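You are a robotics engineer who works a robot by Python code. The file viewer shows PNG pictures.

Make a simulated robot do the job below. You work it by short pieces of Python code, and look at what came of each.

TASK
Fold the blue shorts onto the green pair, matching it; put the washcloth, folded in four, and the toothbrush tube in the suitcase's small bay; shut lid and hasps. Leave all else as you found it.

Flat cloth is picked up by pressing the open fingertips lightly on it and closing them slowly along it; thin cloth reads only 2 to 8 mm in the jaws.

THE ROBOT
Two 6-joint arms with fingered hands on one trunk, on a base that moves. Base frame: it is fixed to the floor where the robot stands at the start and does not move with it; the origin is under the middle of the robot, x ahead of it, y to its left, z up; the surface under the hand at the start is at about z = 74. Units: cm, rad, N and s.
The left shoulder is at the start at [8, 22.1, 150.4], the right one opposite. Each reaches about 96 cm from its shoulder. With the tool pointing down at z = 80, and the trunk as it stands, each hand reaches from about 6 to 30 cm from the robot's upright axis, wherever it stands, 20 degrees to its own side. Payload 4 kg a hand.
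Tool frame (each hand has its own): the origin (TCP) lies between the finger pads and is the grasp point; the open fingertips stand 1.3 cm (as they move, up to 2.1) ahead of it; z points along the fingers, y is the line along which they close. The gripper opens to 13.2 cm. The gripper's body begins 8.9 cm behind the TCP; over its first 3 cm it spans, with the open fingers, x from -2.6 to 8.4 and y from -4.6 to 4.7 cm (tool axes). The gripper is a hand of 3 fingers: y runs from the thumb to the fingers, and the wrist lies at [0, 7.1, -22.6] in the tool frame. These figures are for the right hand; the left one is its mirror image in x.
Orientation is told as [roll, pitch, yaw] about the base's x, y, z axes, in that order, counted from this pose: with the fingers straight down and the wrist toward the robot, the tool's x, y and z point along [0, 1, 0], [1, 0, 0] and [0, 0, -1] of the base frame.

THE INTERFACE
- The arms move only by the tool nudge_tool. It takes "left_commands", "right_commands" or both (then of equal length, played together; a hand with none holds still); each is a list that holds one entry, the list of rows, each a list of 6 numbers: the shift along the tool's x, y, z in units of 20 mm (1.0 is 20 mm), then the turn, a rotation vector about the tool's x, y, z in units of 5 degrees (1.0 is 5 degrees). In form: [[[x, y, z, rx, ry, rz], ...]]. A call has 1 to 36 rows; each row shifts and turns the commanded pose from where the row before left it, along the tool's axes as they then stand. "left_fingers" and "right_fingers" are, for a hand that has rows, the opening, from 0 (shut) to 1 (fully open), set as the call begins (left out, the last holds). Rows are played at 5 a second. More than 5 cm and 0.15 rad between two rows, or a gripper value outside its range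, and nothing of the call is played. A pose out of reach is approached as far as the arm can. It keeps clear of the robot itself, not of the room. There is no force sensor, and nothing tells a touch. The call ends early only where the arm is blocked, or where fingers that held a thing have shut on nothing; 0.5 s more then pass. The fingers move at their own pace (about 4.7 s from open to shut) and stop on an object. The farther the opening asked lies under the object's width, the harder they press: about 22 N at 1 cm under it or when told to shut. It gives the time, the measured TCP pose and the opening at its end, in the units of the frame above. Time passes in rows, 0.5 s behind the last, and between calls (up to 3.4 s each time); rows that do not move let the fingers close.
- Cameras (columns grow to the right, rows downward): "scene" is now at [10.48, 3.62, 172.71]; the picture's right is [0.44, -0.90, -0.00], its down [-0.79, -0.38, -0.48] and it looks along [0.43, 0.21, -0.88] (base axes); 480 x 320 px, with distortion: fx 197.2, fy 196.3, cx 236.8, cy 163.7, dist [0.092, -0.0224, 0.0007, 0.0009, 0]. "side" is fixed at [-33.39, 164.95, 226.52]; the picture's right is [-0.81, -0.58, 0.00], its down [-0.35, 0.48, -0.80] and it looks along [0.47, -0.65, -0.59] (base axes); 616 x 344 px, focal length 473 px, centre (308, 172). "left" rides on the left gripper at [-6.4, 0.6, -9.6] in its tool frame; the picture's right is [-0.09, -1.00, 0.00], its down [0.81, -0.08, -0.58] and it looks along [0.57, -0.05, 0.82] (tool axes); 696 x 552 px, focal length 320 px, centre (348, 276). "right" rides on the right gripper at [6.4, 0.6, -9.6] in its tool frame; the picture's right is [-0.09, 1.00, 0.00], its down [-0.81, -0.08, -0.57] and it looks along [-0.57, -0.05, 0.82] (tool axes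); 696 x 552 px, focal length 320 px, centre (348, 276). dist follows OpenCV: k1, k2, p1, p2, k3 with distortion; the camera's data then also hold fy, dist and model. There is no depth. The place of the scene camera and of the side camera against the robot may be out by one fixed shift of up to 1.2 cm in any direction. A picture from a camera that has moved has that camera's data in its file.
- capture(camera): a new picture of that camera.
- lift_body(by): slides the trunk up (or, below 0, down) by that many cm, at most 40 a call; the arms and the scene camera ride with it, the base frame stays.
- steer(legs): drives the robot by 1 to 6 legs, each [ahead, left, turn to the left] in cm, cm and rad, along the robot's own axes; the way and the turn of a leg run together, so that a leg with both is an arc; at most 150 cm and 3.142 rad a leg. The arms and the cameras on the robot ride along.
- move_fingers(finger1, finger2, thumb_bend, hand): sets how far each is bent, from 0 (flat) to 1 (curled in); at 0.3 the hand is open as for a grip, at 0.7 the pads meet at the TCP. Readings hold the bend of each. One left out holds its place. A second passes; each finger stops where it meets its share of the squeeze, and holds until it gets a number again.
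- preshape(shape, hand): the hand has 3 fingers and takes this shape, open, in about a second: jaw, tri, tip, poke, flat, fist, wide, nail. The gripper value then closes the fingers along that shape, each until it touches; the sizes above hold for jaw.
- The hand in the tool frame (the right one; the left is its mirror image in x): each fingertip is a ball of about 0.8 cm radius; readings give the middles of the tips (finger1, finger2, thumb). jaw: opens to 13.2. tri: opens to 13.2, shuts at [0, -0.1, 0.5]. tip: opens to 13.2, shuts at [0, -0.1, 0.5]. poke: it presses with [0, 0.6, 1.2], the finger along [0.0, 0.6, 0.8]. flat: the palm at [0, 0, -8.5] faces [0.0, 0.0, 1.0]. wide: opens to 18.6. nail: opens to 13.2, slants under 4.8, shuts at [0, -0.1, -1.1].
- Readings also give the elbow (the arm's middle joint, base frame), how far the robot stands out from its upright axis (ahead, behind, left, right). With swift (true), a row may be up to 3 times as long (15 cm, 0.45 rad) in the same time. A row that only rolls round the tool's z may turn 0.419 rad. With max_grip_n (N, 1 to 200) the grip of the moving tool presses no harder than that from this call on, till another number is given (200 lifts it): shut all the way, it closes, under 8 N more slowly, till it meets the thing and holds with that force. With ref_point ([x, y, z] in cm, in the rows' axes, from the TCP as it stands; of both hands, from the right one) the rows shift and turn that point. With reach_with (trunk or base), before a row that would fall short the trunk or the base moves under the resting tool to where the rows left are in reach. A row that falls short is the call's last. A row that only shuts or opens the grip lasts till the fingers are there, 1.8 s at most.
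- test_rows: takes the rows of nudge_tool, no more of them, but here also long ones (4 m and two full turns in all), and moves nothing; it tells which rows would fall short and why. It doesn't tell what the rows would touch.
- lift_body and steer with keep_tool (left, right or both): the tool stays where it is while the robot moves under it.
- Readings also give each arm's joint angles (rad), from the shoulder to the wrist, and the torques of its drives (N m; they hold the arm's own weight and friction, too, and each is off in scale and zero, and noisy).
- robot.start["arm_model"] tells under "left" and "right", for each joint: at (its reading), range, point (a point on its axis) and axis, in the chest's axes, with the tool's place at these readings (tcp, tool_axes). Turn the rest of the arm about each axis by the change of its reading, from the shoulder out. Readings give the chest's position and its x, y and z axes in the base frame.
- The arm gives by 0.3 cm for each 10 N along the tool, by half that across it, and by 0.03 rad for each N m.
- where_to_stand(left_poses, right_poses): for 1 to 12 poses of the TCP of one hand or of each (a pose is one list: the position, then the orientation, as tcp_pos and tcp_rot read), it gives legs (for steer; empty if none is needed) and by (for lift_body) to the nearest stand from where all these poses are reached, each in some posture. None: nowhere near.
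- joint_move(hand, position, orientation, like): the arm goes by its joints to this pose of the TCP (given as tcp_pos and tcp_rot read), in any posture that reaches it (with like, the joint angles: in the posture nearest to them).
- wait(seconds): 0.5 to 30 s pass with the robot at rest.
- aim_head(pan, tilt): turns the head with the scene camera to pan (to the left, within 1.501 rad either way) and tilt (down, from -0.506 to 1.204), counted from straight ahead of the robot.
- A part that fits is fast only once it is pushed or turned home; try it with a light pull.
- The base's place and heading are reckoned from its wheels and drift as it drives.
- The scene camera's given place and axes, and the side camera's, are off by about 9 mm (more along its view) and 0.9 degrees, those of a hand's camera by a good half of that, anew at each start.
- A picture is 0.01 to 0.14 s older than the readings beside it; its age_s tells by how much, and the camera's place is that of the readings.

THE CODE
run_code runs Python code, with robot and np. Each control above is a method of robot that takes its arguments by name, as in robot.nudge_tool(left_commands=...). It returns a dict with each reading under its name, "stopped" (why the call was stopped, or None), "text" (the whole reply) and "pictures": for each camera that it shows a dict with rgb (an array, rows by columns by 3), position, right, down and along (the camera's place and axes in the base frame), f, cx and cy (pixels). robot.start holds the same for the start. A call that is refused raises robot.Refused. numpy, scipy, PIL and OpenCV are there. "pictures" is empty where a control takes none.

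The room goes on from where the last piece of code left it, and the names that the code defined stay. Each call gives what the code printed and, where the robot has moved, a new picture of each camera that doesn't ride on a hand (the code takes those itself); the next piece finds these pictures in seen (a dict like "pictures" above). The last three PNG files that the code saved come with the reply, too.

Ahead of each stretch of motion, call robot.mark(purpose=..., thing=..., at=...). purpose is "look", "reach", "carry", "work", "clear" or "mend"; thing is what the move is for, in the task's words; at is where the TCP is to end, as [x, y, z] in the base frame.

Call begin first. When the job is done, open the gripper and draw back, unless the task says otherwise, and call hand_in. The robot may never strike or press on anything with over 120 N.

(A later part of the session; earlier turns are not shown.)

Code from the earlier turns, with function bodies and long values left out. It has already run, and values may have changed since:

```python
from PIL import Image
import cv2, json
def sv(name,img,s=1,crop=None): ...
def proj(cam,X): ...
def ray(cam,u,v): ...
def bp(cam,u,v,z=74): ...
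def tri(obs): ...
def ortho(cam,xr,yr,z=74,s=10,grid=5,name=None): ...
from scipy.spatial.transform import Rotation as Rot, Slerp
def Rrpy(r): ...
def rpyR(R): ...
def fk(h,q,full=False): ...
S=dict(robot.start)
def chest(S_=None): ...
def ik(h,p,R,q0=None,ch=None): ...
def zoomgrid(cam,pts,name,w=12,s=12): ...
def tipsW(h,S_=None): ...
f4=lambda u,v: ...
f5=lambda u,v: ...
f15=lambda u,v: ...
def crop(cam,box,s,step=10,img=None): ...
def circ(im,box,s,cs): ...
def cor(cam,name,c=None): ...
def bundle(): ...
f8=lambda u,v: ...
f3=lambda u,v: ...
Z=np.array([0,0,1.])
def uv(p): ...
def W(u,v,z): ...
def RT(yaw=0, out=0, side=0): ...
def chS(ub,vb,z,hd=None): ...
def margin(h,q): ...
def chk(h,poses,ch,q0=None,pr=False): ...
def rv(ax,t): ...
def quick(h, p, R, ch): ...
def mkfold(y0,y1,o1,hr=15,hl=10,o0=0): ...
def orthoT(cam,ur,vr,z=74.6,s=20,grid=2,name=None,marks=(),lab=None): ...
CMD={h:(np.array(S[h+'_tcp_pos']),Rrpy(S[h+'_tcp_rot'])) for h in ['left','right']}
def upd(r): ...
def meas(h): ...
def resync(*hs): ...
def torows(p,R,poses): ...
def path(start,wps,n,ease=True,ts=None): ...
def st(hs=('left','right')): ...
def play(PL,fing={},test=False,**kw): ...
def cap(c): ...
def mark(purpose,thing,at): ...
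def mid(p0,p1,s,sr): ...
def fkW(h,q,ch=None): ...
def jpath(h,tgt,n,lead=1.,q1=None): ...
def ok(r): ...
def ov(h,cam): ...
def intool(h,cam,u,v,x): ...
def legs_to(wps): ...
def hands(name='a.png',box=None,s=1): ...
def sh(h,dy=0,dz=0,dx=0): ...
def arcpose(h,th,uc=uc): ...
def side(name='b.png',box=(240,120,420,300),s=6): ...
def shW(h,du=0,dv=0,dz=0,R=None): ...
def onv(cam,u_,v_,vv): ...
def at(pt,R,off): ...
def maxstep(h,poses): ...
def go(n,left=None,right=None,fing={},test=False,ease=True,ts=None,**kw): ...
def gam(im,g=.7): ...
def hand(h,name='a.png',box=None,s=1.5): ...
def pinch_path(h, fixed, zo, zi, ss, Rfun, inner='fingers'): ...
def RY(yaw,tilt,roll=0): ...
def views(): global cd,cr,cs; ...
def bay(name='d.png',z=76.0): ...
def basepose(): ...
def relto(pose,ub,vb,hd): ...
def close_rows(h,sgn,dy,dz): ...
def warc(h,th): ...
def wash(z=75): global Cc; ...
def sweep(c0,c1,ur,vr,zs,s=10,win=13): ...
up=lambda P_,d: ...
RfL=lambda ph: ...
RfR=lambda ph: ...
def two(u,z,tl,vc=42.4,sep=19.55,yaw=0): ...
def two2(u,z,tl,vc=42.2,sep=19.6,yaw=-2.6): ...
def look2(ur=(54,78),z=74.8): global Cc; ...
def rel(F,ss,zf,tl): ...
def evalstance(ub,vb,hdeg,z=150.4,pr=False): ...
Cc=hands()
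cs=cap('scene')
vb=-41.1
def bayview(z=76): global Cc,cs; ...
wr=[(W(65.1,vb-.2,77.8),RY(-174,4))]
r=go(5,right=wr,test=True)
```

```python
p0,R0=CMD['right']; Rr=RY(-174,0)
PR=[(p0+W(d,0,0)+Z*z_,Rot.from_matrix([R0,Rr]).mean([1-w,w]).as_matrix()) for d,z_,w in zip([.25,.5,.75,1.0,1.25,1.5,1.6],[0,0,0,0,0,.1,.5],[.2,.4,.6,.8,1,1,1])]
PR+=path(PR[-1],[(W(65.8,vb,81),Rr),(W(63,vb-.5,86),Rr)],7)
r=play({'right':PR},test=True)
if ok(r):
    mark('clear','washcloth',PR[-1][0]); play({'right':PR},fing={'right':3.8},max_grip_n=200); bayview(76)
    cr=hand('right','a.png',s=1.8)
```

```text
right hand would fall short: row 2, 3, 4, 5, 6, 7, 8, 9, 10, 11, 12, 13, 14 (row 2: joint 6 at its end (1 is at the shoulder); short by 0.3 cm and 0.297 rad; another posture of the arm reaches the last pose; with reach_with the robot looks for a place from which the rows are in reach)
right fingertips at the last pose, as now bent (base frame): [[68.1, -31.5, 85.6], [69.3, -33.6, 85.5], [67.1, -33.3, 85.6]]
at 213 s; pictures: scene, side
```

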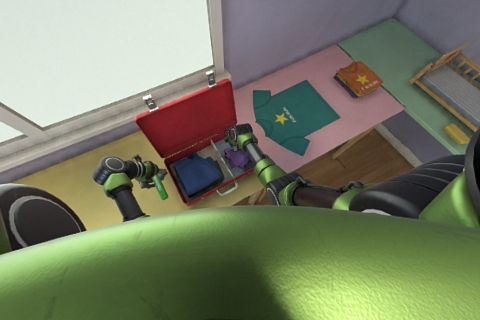

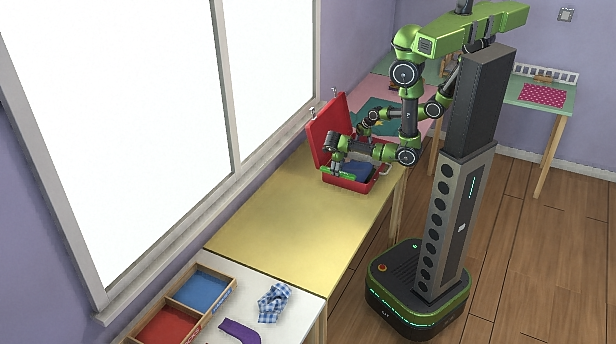

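```python
R0=np.array([[0,1,0],[1,0,0],[0,0,-1.]]).T
print(np.degrees(Rot.from_matrix(meas('right')[1]@RY(-174,4).T).magnitude()))
pc,Rc=CMD['right']; Rr=RY(-174,0)
PR=[(pc+W(d,0,0)+Z*z_,RY(-174,4*(1-w))) for d,z_,w in zip([.25,.5,.75,1.0,1.25,1.5,1.6],[0,0,0,0,0,.1,.5],[.2,.4,.6,.8,1,1,1])]
PR+=path(PR[-1],[(W(65.8,vb,81),Rr),(W(63,vb-.5,86),Rr)],7)
r=play({'right':PR},test=True)
```

```text
0.2390298794514104
every row is in reach
right fingertips at the last pose, as now bent (base frame): [[67.6, -34.2, 85.5], [66.9, -31.9, 85.4], [68.9, -32.7, 85.6]]
at 213 s; pictures: scene, side
```

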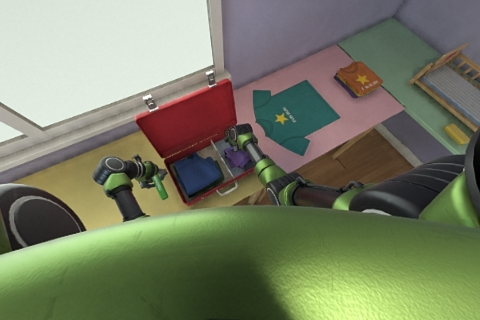

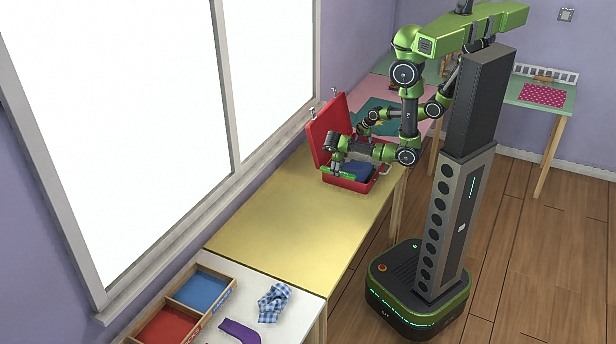

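```python
mark('clear','washcloth',PR[-1][0]); play({'right':PR},fing={'right':3.6},max_grip_n=200); bayview(76)
cr=hand('right','a.png',s=1.8)
```

```text
right uvz [ 62.93 -41.77  85.95] cmd err [-0.07 -0.17 -0.05] rot err [ 0.17 -0.2   0.09] w 3.73 q [-0.298, 0.073, 0.0, 1.471, 0.202, -0.866, 2.827] 
   tips [[60.37, -43.26, 85.44], [60.24, -40.81, 85.43], [65.78, -41.45, 85.56]] tq [0.59, 12.16, -0.22, 6.79, -0.01, 0.44, -0.11]
base [18.78, -11.09, -0.295] chest z 150.38 t 216.6 stopped None
at 217 s; pictures: scene, side, c.png, a.png
```

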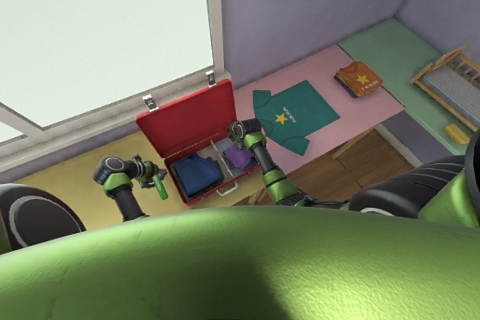

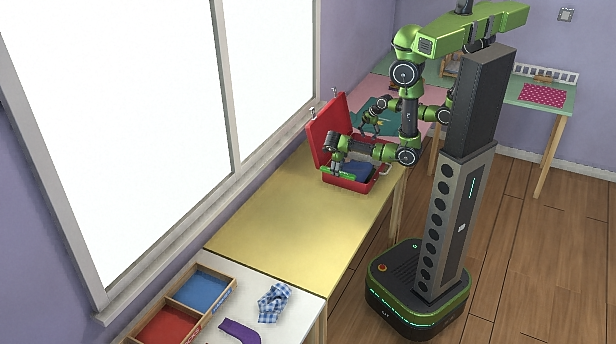

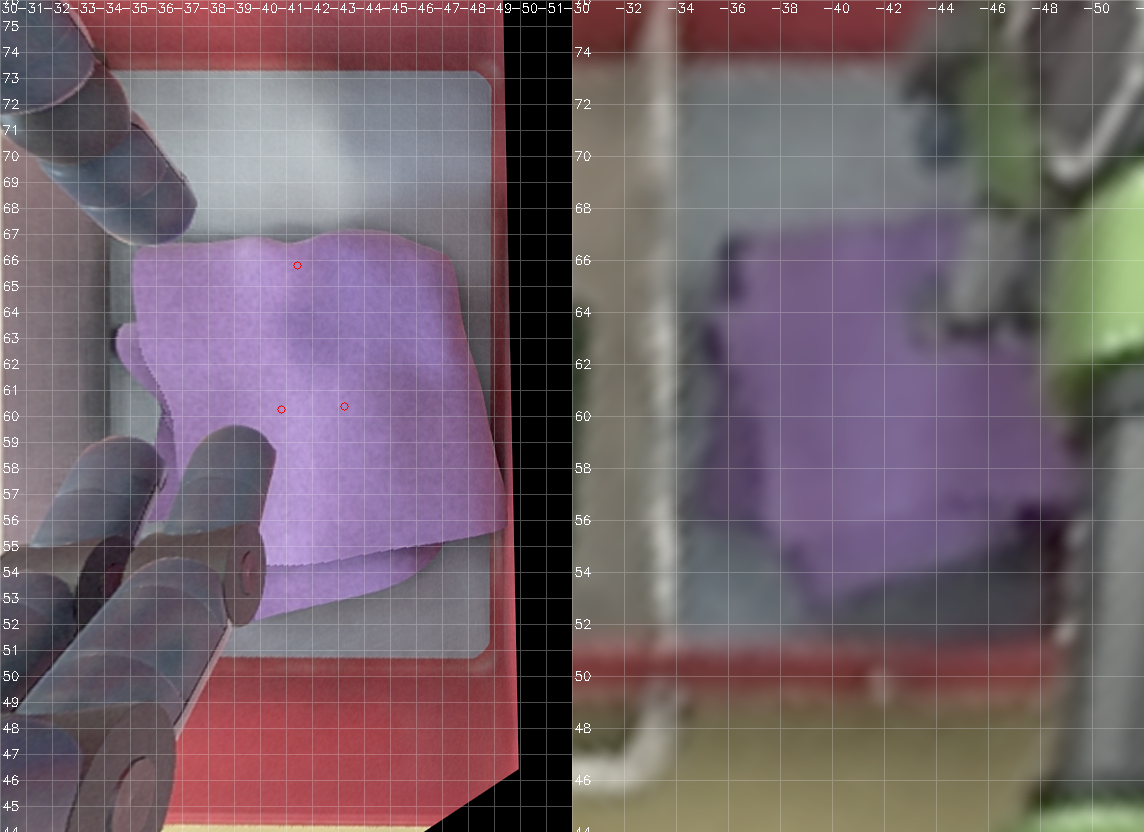

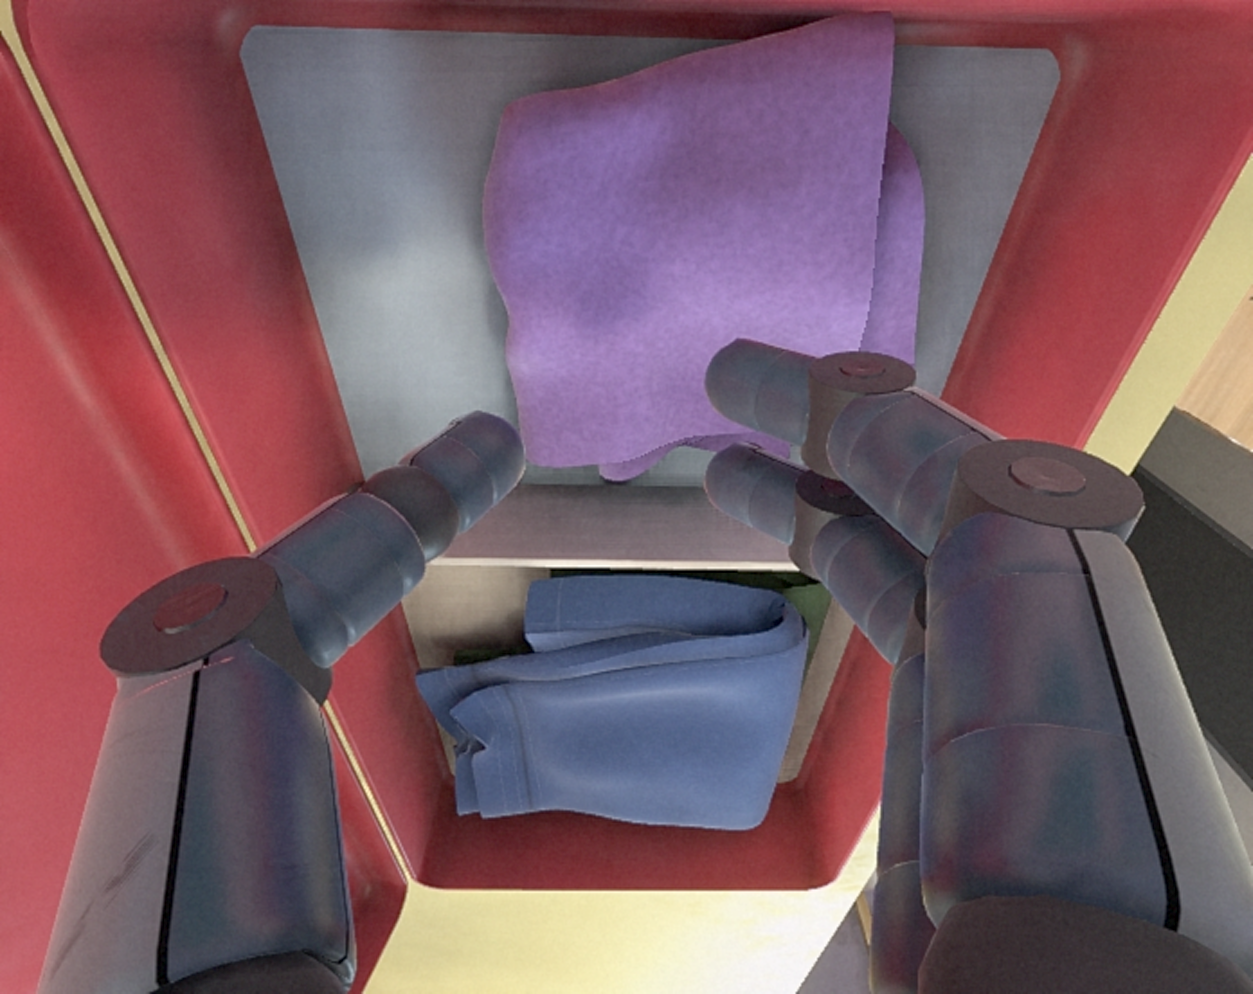

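```python
crA=cap('right')
cs=cap('scene'); m=np.mean([cap('scene')['rgb'].astype(float) for i in range(12)],0)
p=proj(cs,W(60,-41,76)).astype(int)
b=m[p[1]-22:p[1]+22,p[0]-24:p[0]+24]
b=cv2.resize(b,None,fx=22,fy=22,interpolation=cv2.INTER_LANCZOS4)
Image.fromarray(np.clip((b-20)*1.7,0,255).astype(np.uint8)).save('b.png')
m=np.mean([cap('right')['rgb'].astype(float) for i in range(4)],0)
b=cv2.resize(m[0:300,250:560],None,fx=3.6,fy=3.6,interpolation=cv2.INTER_CUBIC)
Image.fromarray(np.clip((b-20)*1.5,0,255).astype(np.uint8)).save('a.png')
print(uv(cs['position']),uv(crA['position']))
```

```text
[ 25.19 -18.39 172.63] [ 62.68 -47.85  95.81]
at 217 s; pictures: b.png, a.png
```

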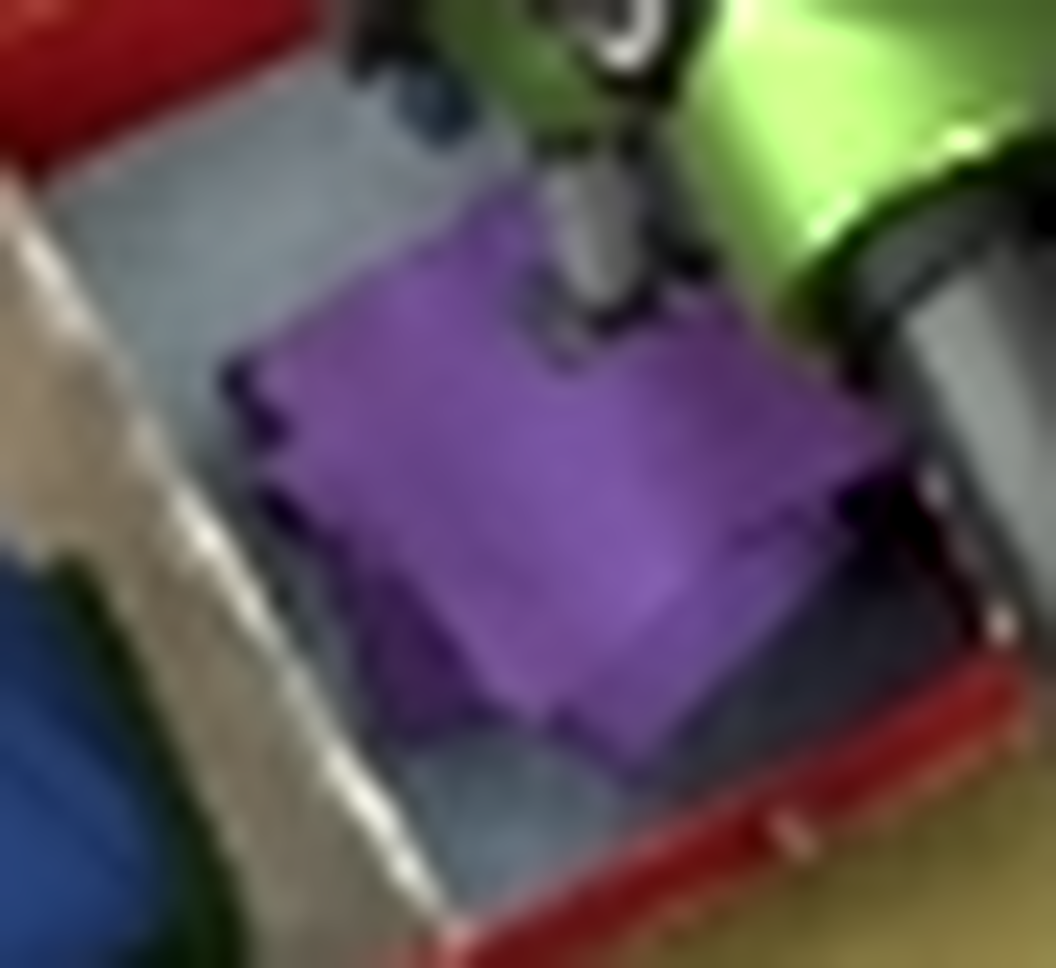

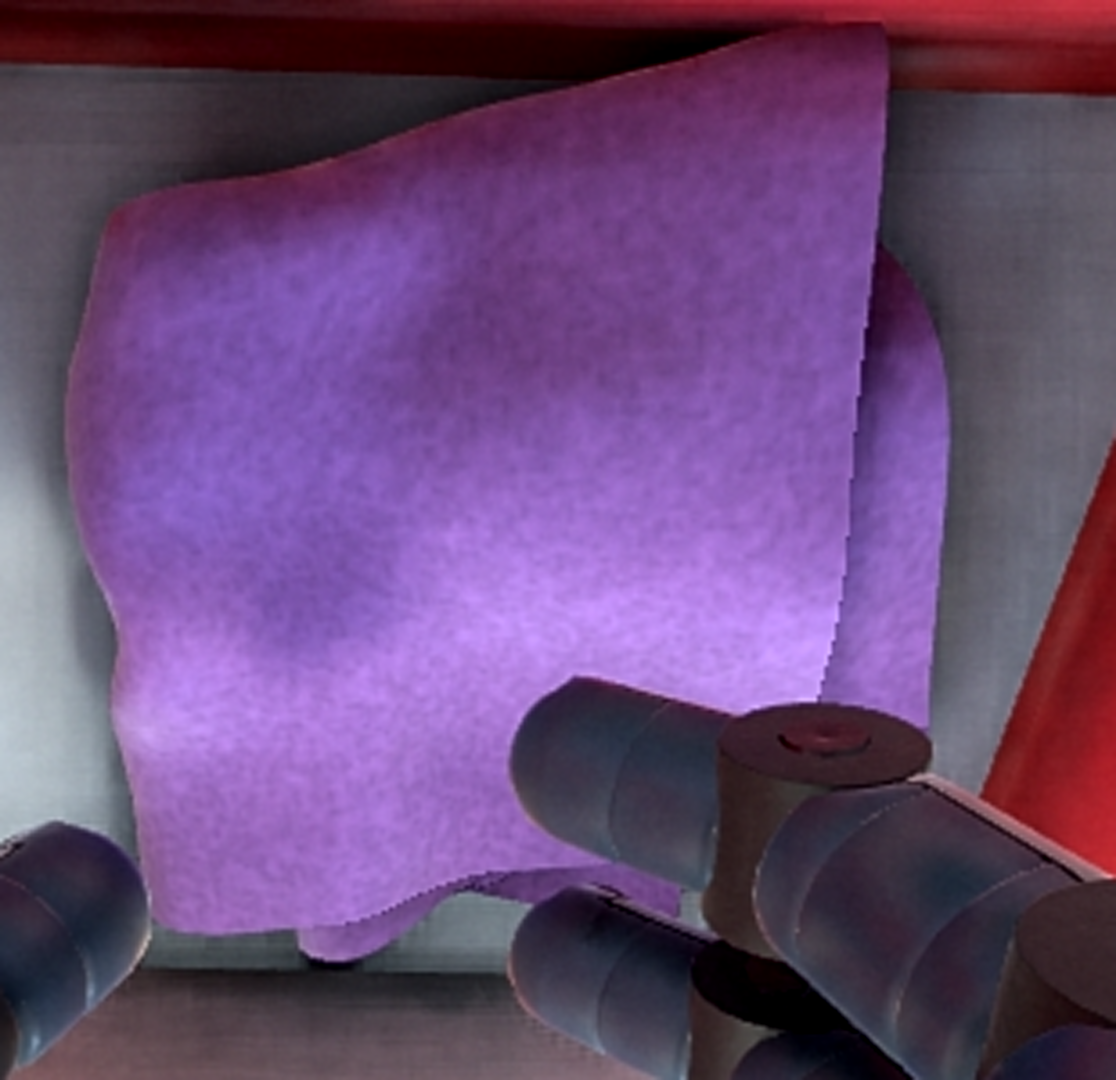

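```python
Rh=RY(-166,0)
Hv=at(W(53.7,-41.8,80.2),Rh,[0,7.4,.5]); print(uv(Hv[0]))
r=go(15,right=[Hv],test=True)
if ok(r):
    mark('mend','washcloth',Hv[0]); go(15,right=[Hv],fing={'right':13.2})
    crB=hand('right','a.png',s=1.8)
    Image.fromarray(gam(orthoT(crB,(48,72),(-51,-31),z=76.2,s=40,grid=1,marks=uv(tipsW('right'))))).save('c.png')
```

```text
[ 60.88 -40.01  80.7 ]
every row is in reach
right fingertips at the last pose, as now bent (base frame): [[63.7, -33.7, 80.1], [62.8, -31.4, 80.1], [68.2, -30.6, 80.2]]
right uvz [ 60.84 -40.19  80.62] cmd err [-0.04 -0.18 -0.08] rot err [ 0.06  0.15 -0.01] w 13.2 q [-0.309, 0.052, 0.0, 1.337, 0.342, -0.756, 2.604] 
   tips [[54.02, -43.22, 80.03], [53.48, -40.85, 80.02], [68.12, -38.36, 80.16]] tq [0.85, 10.93, 0.16, 7.17, 0.2, 0.27, -0.16]
base [18.78, -11.09, -0.295] chest z 150.38 t 220.0 stopped None
at 220 s; pictures: scene, side, a.png, c.png
```

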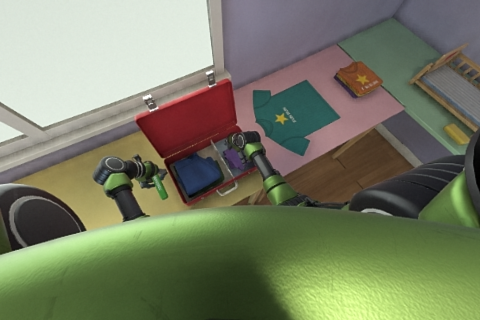

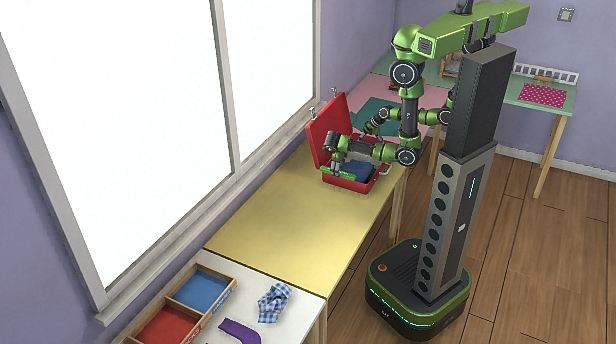

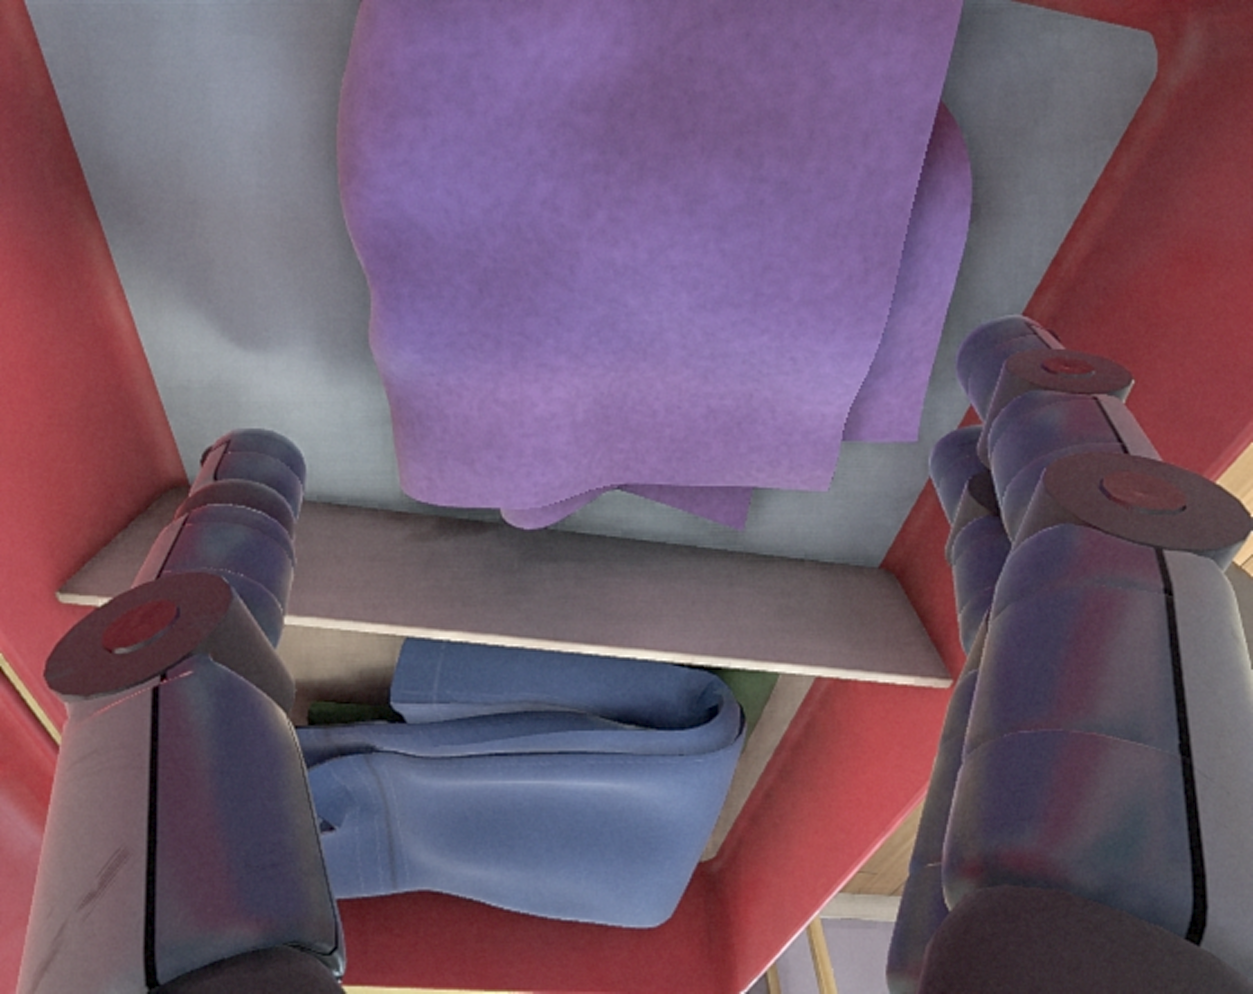

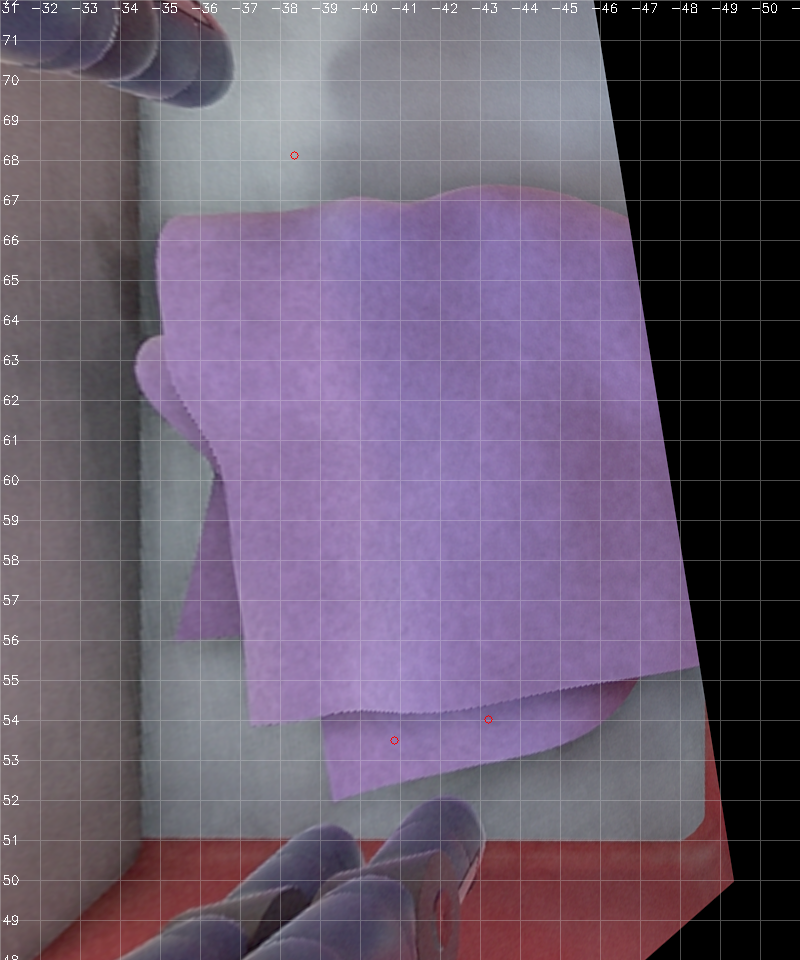

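```python
print(uv(crA['position']),uv(crB['position']))
zs=np.arange(74,81,.1)
Zm,Q=sweep(crA,crB,(50,69),(-50,-33),zs,s=20,win=19)
vs=np.arange(-35,-49,-1.)
print('     ',' '.join('%5.0f '%v_ for v_ in vs))
for u_ in list(np.arange(67,56,-1.))+list(np.arange(56,51.4,-.5)):
    print('%5.1f'%u_,' '.join(('%5.1f*'%Zm[int((69-u_)*20),int((-33-v_)*20)] if Q[int((69-u_)*20),int((-33-v_)*20)]>.55 else '    - ') for v_ in vs))
cs=cap('scene'); p=proj(cs,W(60,-41,76)).astype(int)
sp=lambda x,y:(p[0]-24+x/22-.5,p[1]-22+y/22-.5)
for nm,b_,s_ in [('L4',(829,491),(520,718)),('L3',(917,441),(640,775)),('L1',(745,530),(405,742))]:
    X,e=tri([(crB,b_[0]/1.8,b_[1]/1.8),(cs,*sp(*s_))]); print(nm,uv(X),e)
X,e=tri([(crA,250+886/3.6,26/3.6),(cs,*sp(905,440))]); print('spine end',uv(X),e)
```

```text
[ 62.68 -47.85  95.81] [ 61.47 -46.22  90.49]
        -35    -36    -37    -38    -39    -40    -41    -42    -43    -44    -45    -46    -47    -48 
 67.0     -      -      -      -      -   77.4*  77.7*  77.9*  77.9*  77.3*  77.1*     -      -      - 
 66.0     -      -      -      -      -   77.5*  78.0*  78.1*  78.1*  78.0*     -      -      -      - 
 65.0     -   77.9*  78.2*  77.8*  77.8*  77.9*  78.2*  78.2*  78.1*  78.2*  78.2*     -      -      - 
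 64.0     -      -   78.4*  78.1*  77.9*  77.9*  78.1*  77.9*  77.9*  78.0*  78.1*  78.0*     -      - 
 63.0  77.4*  77.5*     -   78.2*  78.0*  78.0*  78.1*  77.9*  77.9*  77.8*  77.9*  77.7*     -      - 
 62.0     -   77.9*  78.3*  78.0*  78.1*  77.8*  77.9*  77.5*  77.6*  77.6*  77.7*  77.5*     -      - 
 61.0     -      -   77.4*  77.7*  77.4*  76.9*  77.2*  76.8*  77.4*  77.5*  77.6*  77.2*     -      - 
 60.0     -   76.0*     -   77.4*     -      -   76.0*  76.8*  76.7*  77.3*  77.7*  77.1*     -      - 
 59.0     -      -   76.9*  77.6*     -      -   74.2*  76.1*  76.4*  77.3*  77.7*  77.4*     -      - 
 58.0     -      -      -      -      -      -   74.0*  75.2*  77.2*  77.9*  77.8*  77.6*  77.3*     - 
 57.0     -      -      -      -      -      -      -   77.9*  78.8*  78.4*  77.9*  77.8*  77.5*     - 
 56.0     -      -      -      -      -      -      -   78.3*  78.6*  78.5*  78.3*  78.2*  78.0*     - 
 55.5     -      -      -      -      -      -      -   78.2*  78.5*  78.4*  78.2*  78.1*  77.9*     - 
 55.0     -      -      -      -      -      -      -   78.2*  78.3*  78.1*  77.9*  77.7*  77.5*     - 
 54.5     -      -      -      -      -      -      -   77.9*  77.8*  77.6*  77.5*  77.3*     -      - 
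 54.0     -      -      -      -      -      -      -   77.5*  77.4*  77.4*  77.5*  77.3*     -      - 
 53.5     -      -      -      -      -      -   77.2*  77.2*  77.3*  77.4*  77.4*  76.9*     -      - 
 53.0     -      -      -      -      -      -   77.1*  77.1*  77.1*  77.3*  77.1*     -      -      - 
 52.5     -      -      -      -      -      -   76.9*  76.8*  76.6*  76.8*     -      -      -      - 
 52.0     -      -      -      -      -      -      -      -      -      -      -      -      -      - 
 51.5     -      -      -      -      -      -      -      -      -      -      -      -      -   74.6*
L4 [ 54.65 -37.7   77.36] [array([-6.5,  3.8]), array([0.7, 0.2])]
L3 [ 52.38 -39.44  76.74] [array([-3.,  2.]), array([0.3, 0. ])]
L1 [ 55.97 -35.15  76.07] [array([-3. ,  1.5]), array([0.3, 0.2])]
spine end [ 56.39 -49.14  77.72] [array([-2.9,  5.3]), array([ 0.4, -0.1])]
at 220 s; pictures: none, as the robot has not moved
```

```python
Pz=lambda z:at(W(53.55,-41.55,z),Rh,[0,7.4,.5])
r=go(6,right=[Pz(76.2)],test=True)
if ok(r):
    mark('mend','washcloth',Pz(76.2)[0]); go(6,right=[Pz(76.2)])
    cr=hand('right','a.png',s=1.8); print(S['right_fingertips'])
```

```text
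every row is in reach
right fingertips at the last pose, as now bent (base frame): [[59.0, -35.2, 76.0], [58.2, -33.0, 76.0], [72.4, -28.6, 76.2]]
right uvz [ 60.68 -39.91  76.69] cmd err [-0.05 -0.15 -0.01] rot err [ 0.06  0.15 -0.01] w 13.2 q [-0.316, 0.091, 0.0, 1.171, 0.393, -0.634, 2.541] 
   tips [[53.86, -42.94, 76.1], [53.32, -40.57, 76.09], [67.96, -38.07, 76.23]] tq [0.07, 11.81, 0.42, 6.64, 0.15, 0.47, -0.1]
base [18.78, -11.09, -0.295] chest z 150.39 t 221.6 stopped None
[[1.29, 7.35, 0.6], [-1.14, 7.3, 0.62], [-0.02, -7.51, 0.45]]
at 222 s; pictures: scene, side, a.png
```

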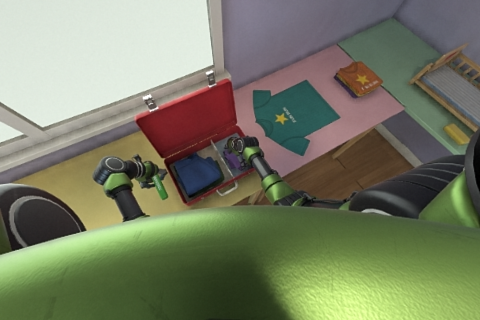

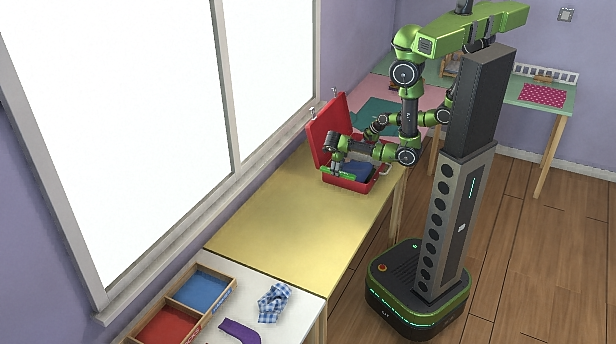

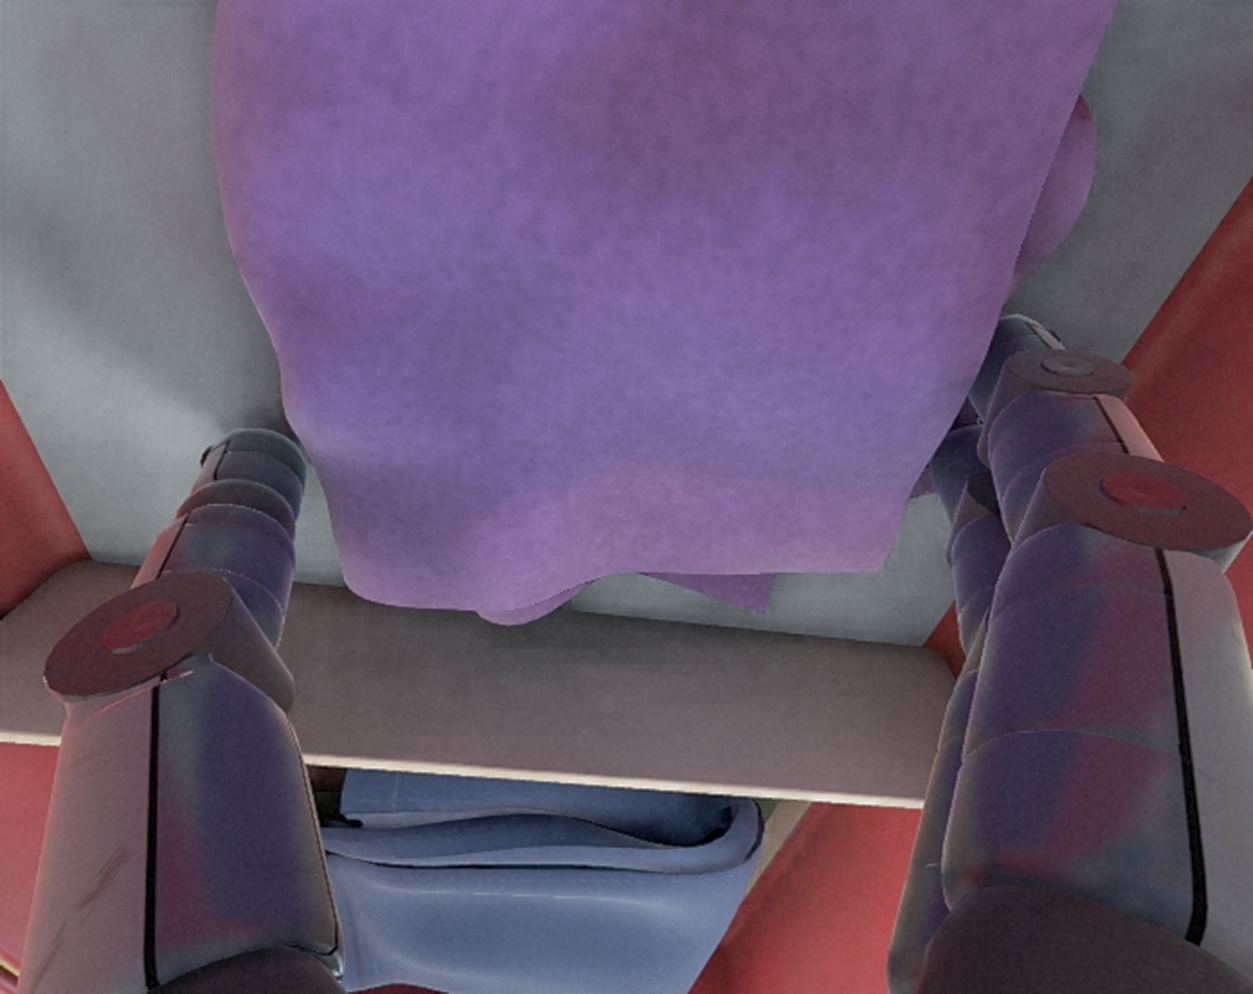

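```python
m=np.mean([cap('right')['rgb'].astype(float) for i in range(5)],0)
b=cv2.resize(m[40:340,460:660],None,fx=4,fy=4,interpolation=cv2.INTER_CUBIC)
Image.fromarray(np.clip((b-15)*1.8,0,255).astype(np.uint8)).save('a.png')
cs=cap('scene'); m=np.mean([cap('scene')['rgb'].astype(float) for i in range(12)],0)
p=proj(cs,W(60,-41,76)).astype(int)
b=m[p[1]-22:p[1]+22,p[0]-24:p[0]+24]
b=cv2.resize(b,None,fx=22,fy=22,interpolation=cv2.INTER_LANCZOS4)
Image.fromarray(np.clip((b-20)*1.7,0,255).astype(np.uint8)).save('b.png')
cr=cap('right')
for nm,px in dict(c=(912,497),e=(933,492),f=(1015,278),L4=(878,571)).items():
    print(nm,[uv(bp(cr,px[0]/1.8,px[1]/1.8,z)) for z in (75.1,76,77.3)])
```

```text
c [array([ 53.05, -38.9 ,  75.1 ]), array([ 53.69, -39.45,  76.  ]), array([ 54.63, -40.25,  77.3 ])]
e [array([ 52.6 , -39.12,  75.1 ]), array([ 53.29, -39.65,  76.  ]), array([ 54.28, -40.43,  77.3 ])]
f [array([ 53.39, -44.1 ,  75.1 ]), array([ 54.01, -44.25,  76.  ]), array([ 54.91, -44.46,  77.3 ])]
L4 [array([ 52.86, -36.43,  75.1 ]), array([ 53.53, -37.18,  76.  ]), array([ 54.48, -38.26,  77.3 ])]
at 222 s; pictures: a.png, b.png
```

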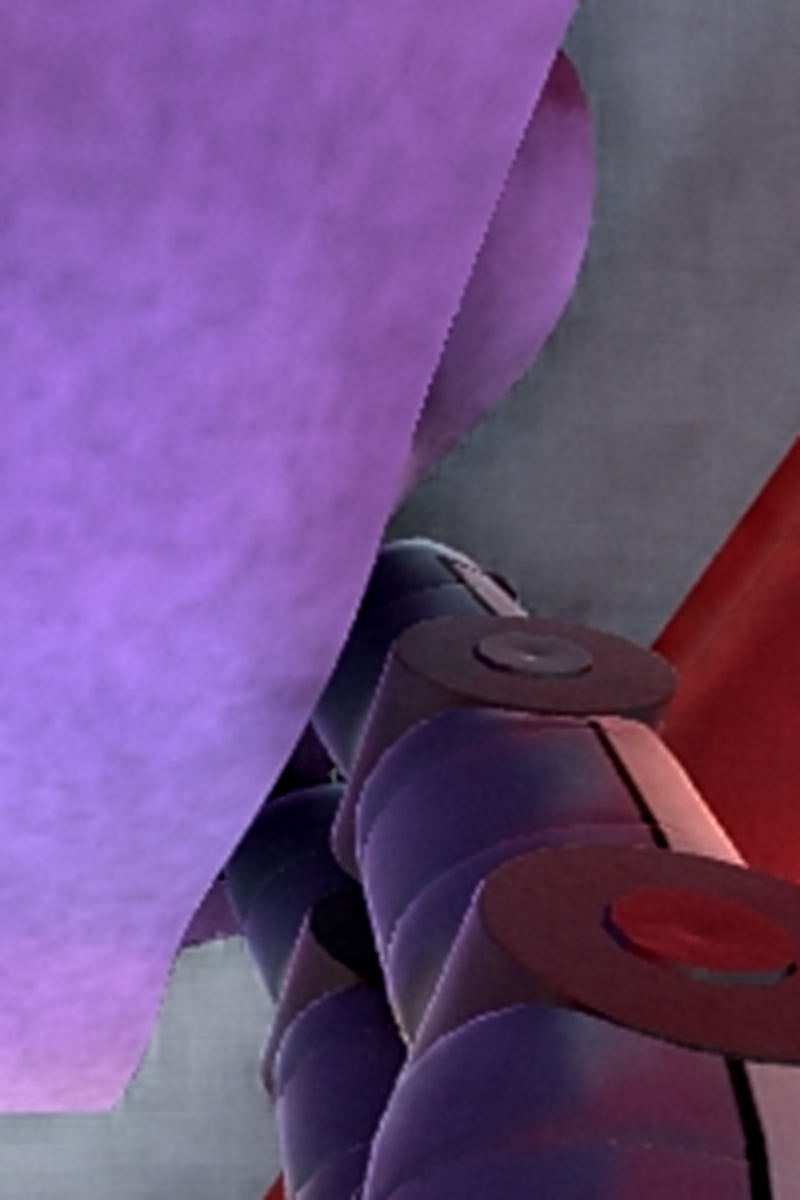

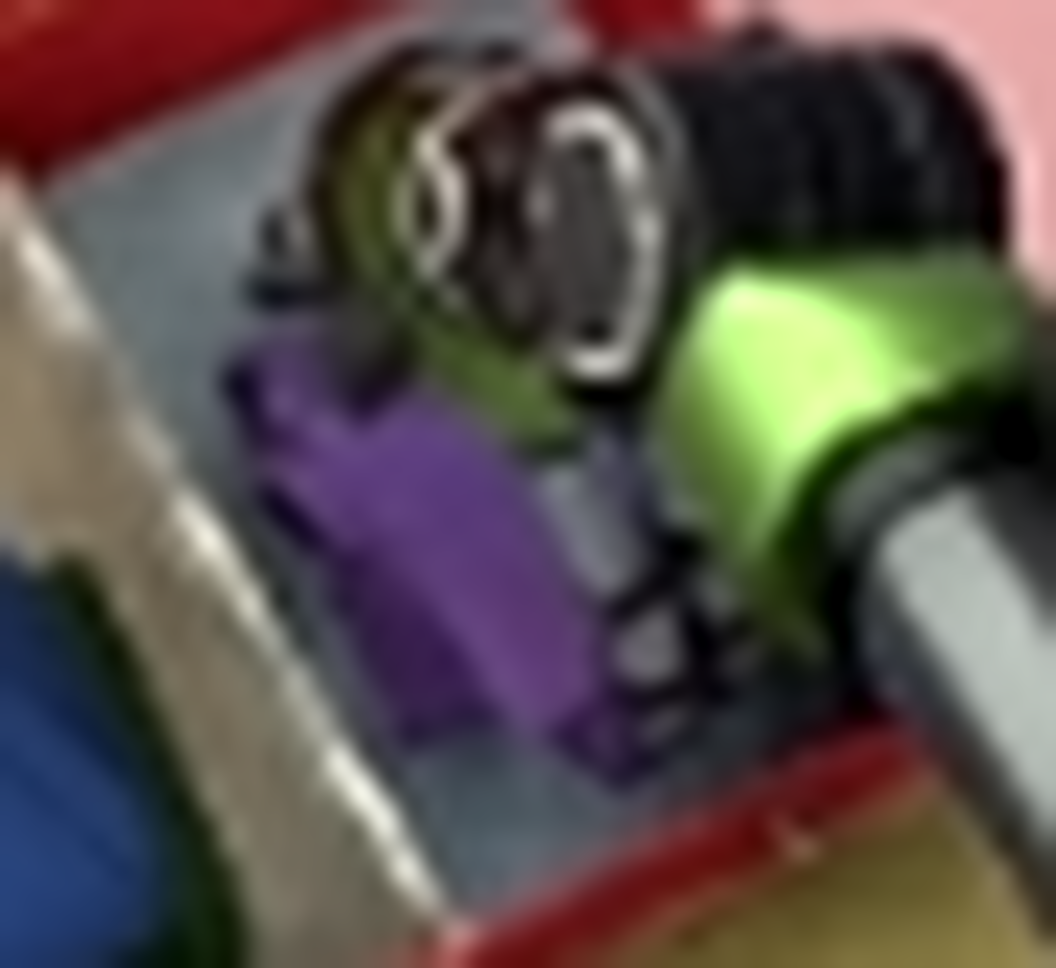

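```python
piv=W(66.5,-47,0); F0=W(53.95,-41.4,0)
def dragpose(th,z):
    return at(piv+rv(Z,np.radians(-th))@(F0-piv)+Z*z,RY(-166-th*.75,0),[0,7.4,.5])
PR=[dragpose(0,76.02),dragpose(0,75.84)]+[dragpose(t_,75.82) for t_ in (0.7,2.2,4.3,6.6,8.8,10.6,11.7,12)]
r=play({'right':PR},test=True)
if ok(r):
    play({'right':PR})
    cr=hand('right','a.png',s=1.8)
    Image.fromarray(gam(orthoT(cr,(48,72),(-51,-31),z=76.5,s=40,grid=1,marks=uv(tipsW('right'))))).save('c.png')
    def sczoom(name='b.png'):
        cs=cap('scene'); m=np.mean([cap('scene')['rgb'].astype(float) for i in range(8)],0)
        p=proj(cs,W(60,-41,76)).astype(int); b=m[p[1]-22:p[1]+22,p[0]-24:p[0]+24]
        b=cv2.resize(b,None,fx=22,fy=22,interpolation=cv2.INTER_LANCZOS4)
        Image.fromarray(np.clip((b-20)*1.7,0,255).astype(np.uint8)).save(name)
    sczoom()
```

```text
every row is in reach
right fingertips at the last pose, as now bent (base frame): [[60.3, -32.4, 75.6], [59.8, -30.1, 75.6], [74.6, -28.0, 75.9]]
right uvz [ 62.6  -38.43  76.33] cmd err [-0.16 -0.17  0.01] rot err [ 0.02  0.42 -0.  ] w 13.18 q [-0.384, 0.143, 0.0, 1.093, 0.162, -0.553, 2.902] 
   tips [[55.36, -40.33, 75.88], [55.19, -37.88, 75.9], [70.08, -37.76, 75.83]] tq [0.03, 12.15, -0.07, 6.32, 0.12, 0.44, -0.02]
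base [18.78, -11.09, -0.295] chest z 150.38 t 224.1 stopped None
at 224 s; pictures: scene, side, a.png, c.png, b.png
```

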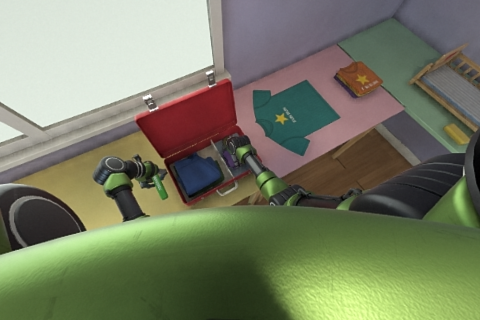

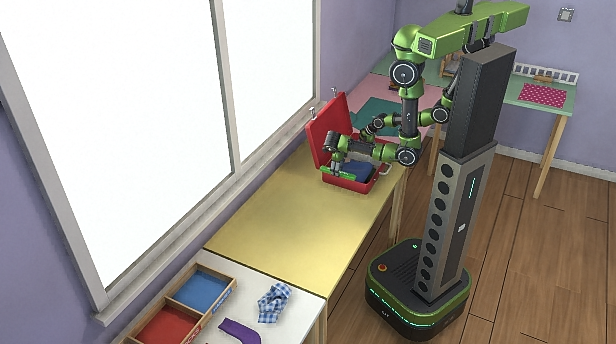

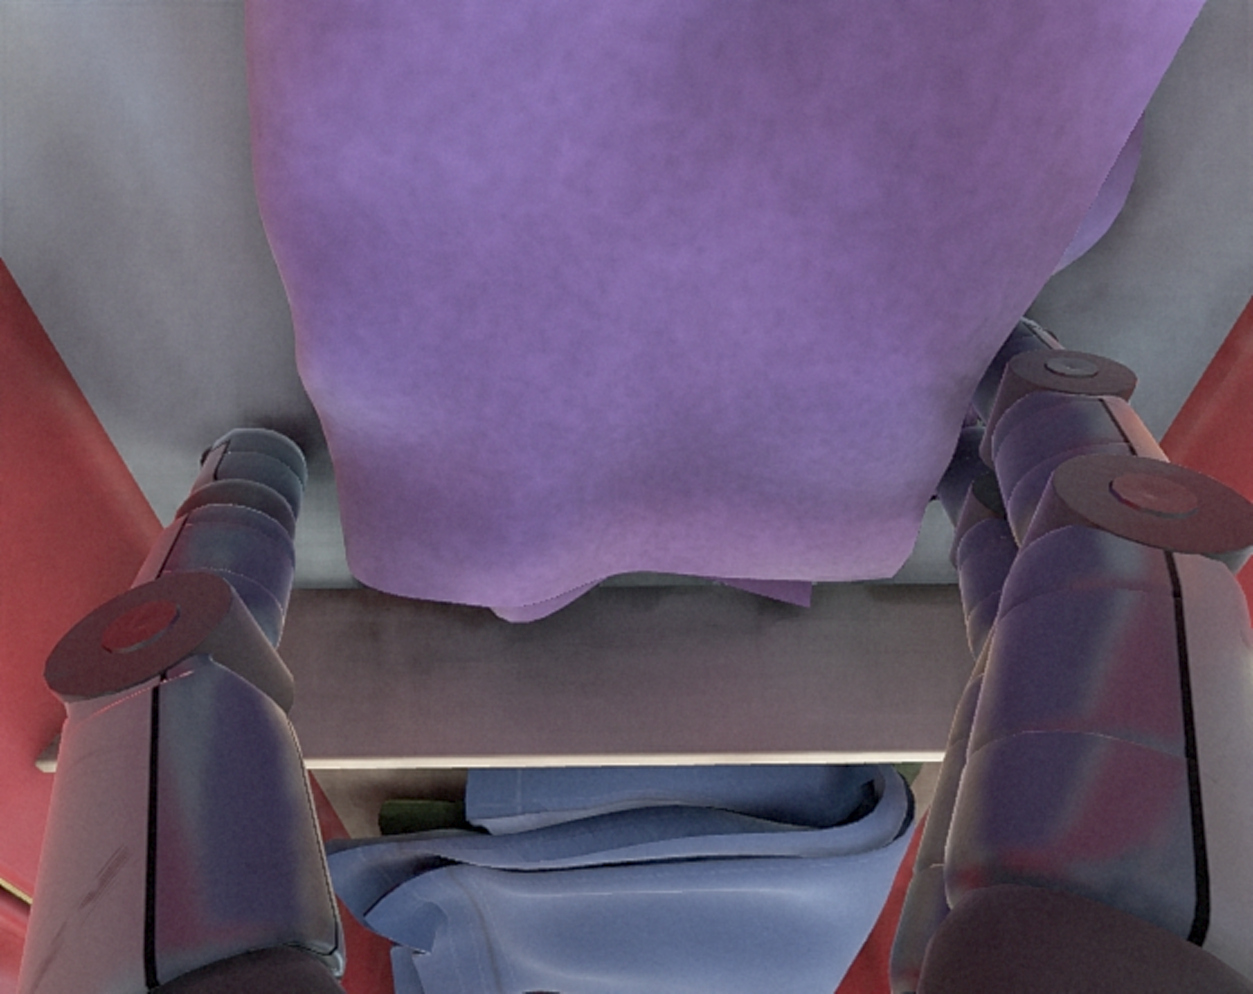

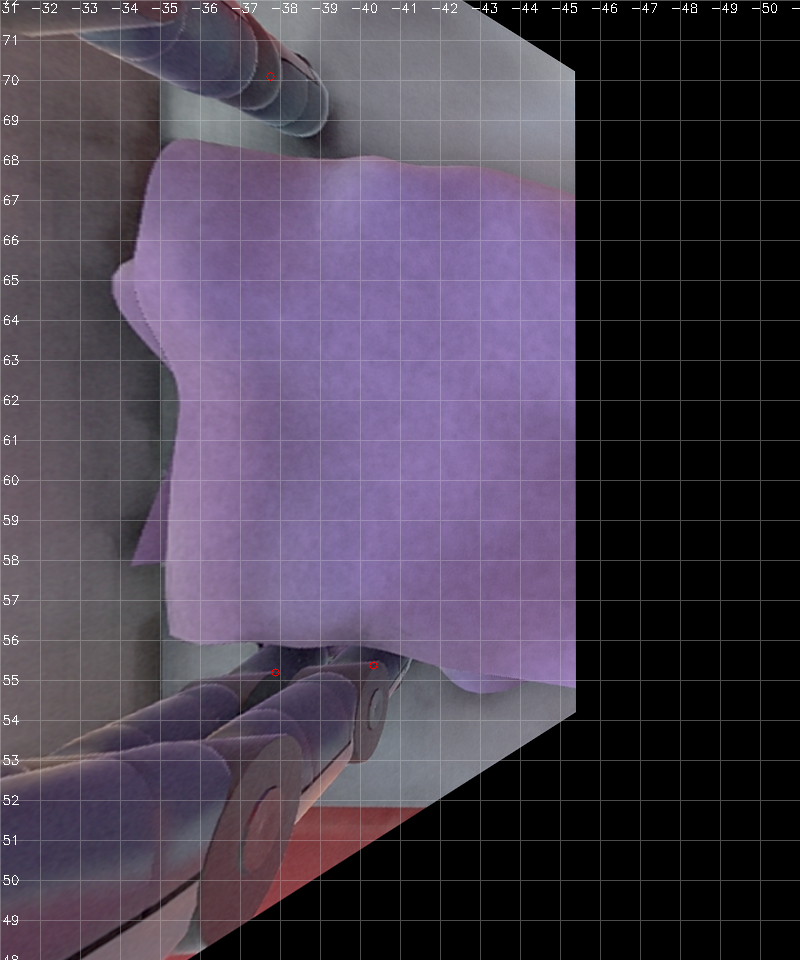

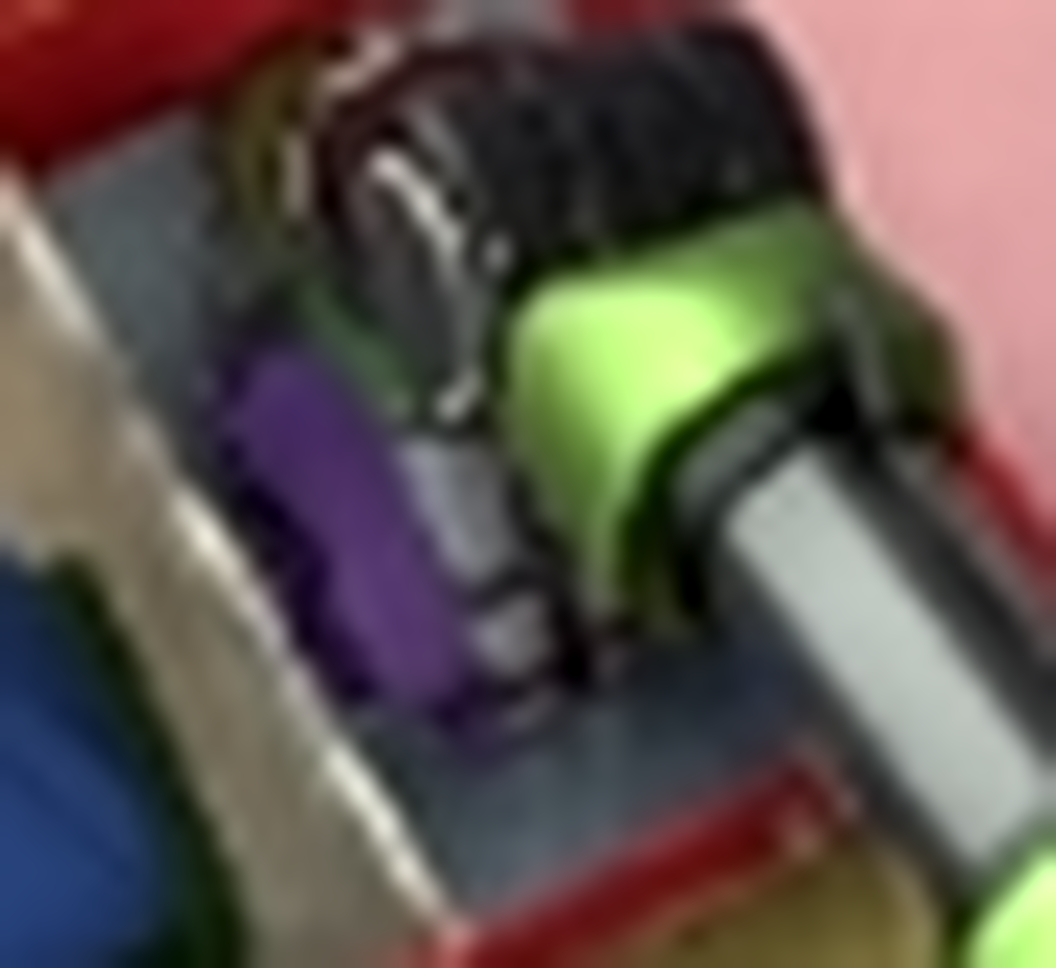

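```python
pc,Rc=CMD['right']
wr=[(pc+W(-.5,0,.7),Rc),(pc+W(-1.2,-.3,3),Rc),(W(60.5,-40.5,85),RY(-160,0))]
r=go(9,right=wr,test=True)
if ok(r):
    mark('clear','washcloth',wr[-1][0]); go(9,right=wr)
    crC=hand('right','a.png',s=1.8)
    Image.fromarray(gam(orthoT(crC,(48,72),(-51,-31),z=77,s=40,grid=1,marks=uv(tipsW('right'))))).save('c.png'); sczoom()
```

```text
every row is in reach
right fingertips at the last pose, as now bent (base frame): [[59.3, -36.6, 84.4], [58.2, -34.5, 84.4], [72.0, -28.7, 84.5]]
right uvz [ 60.41 -40.68  84.91] cmd err [-0.09 -0.18 -0.09] rot err [-0.05 -0.15  0.01] w 13.2 q [-0.279, 0.021, 0.0, 1.501, 0.394, -0.923, 2.499] 
   tips [[53.91, -44.39, 84.4], [53.12, -42.06, 84.41], [67.47, -38.09, 84.47]] tq [0.92, 10.44, 0.46, 7.78, 0.11, 0.33, -0.16]
base [18.78, -11.09, -0.295] chest z 150.38 t 226.3 stopped None
at 226 s; pictures: scene, side, a.png, c.png, b.png
```

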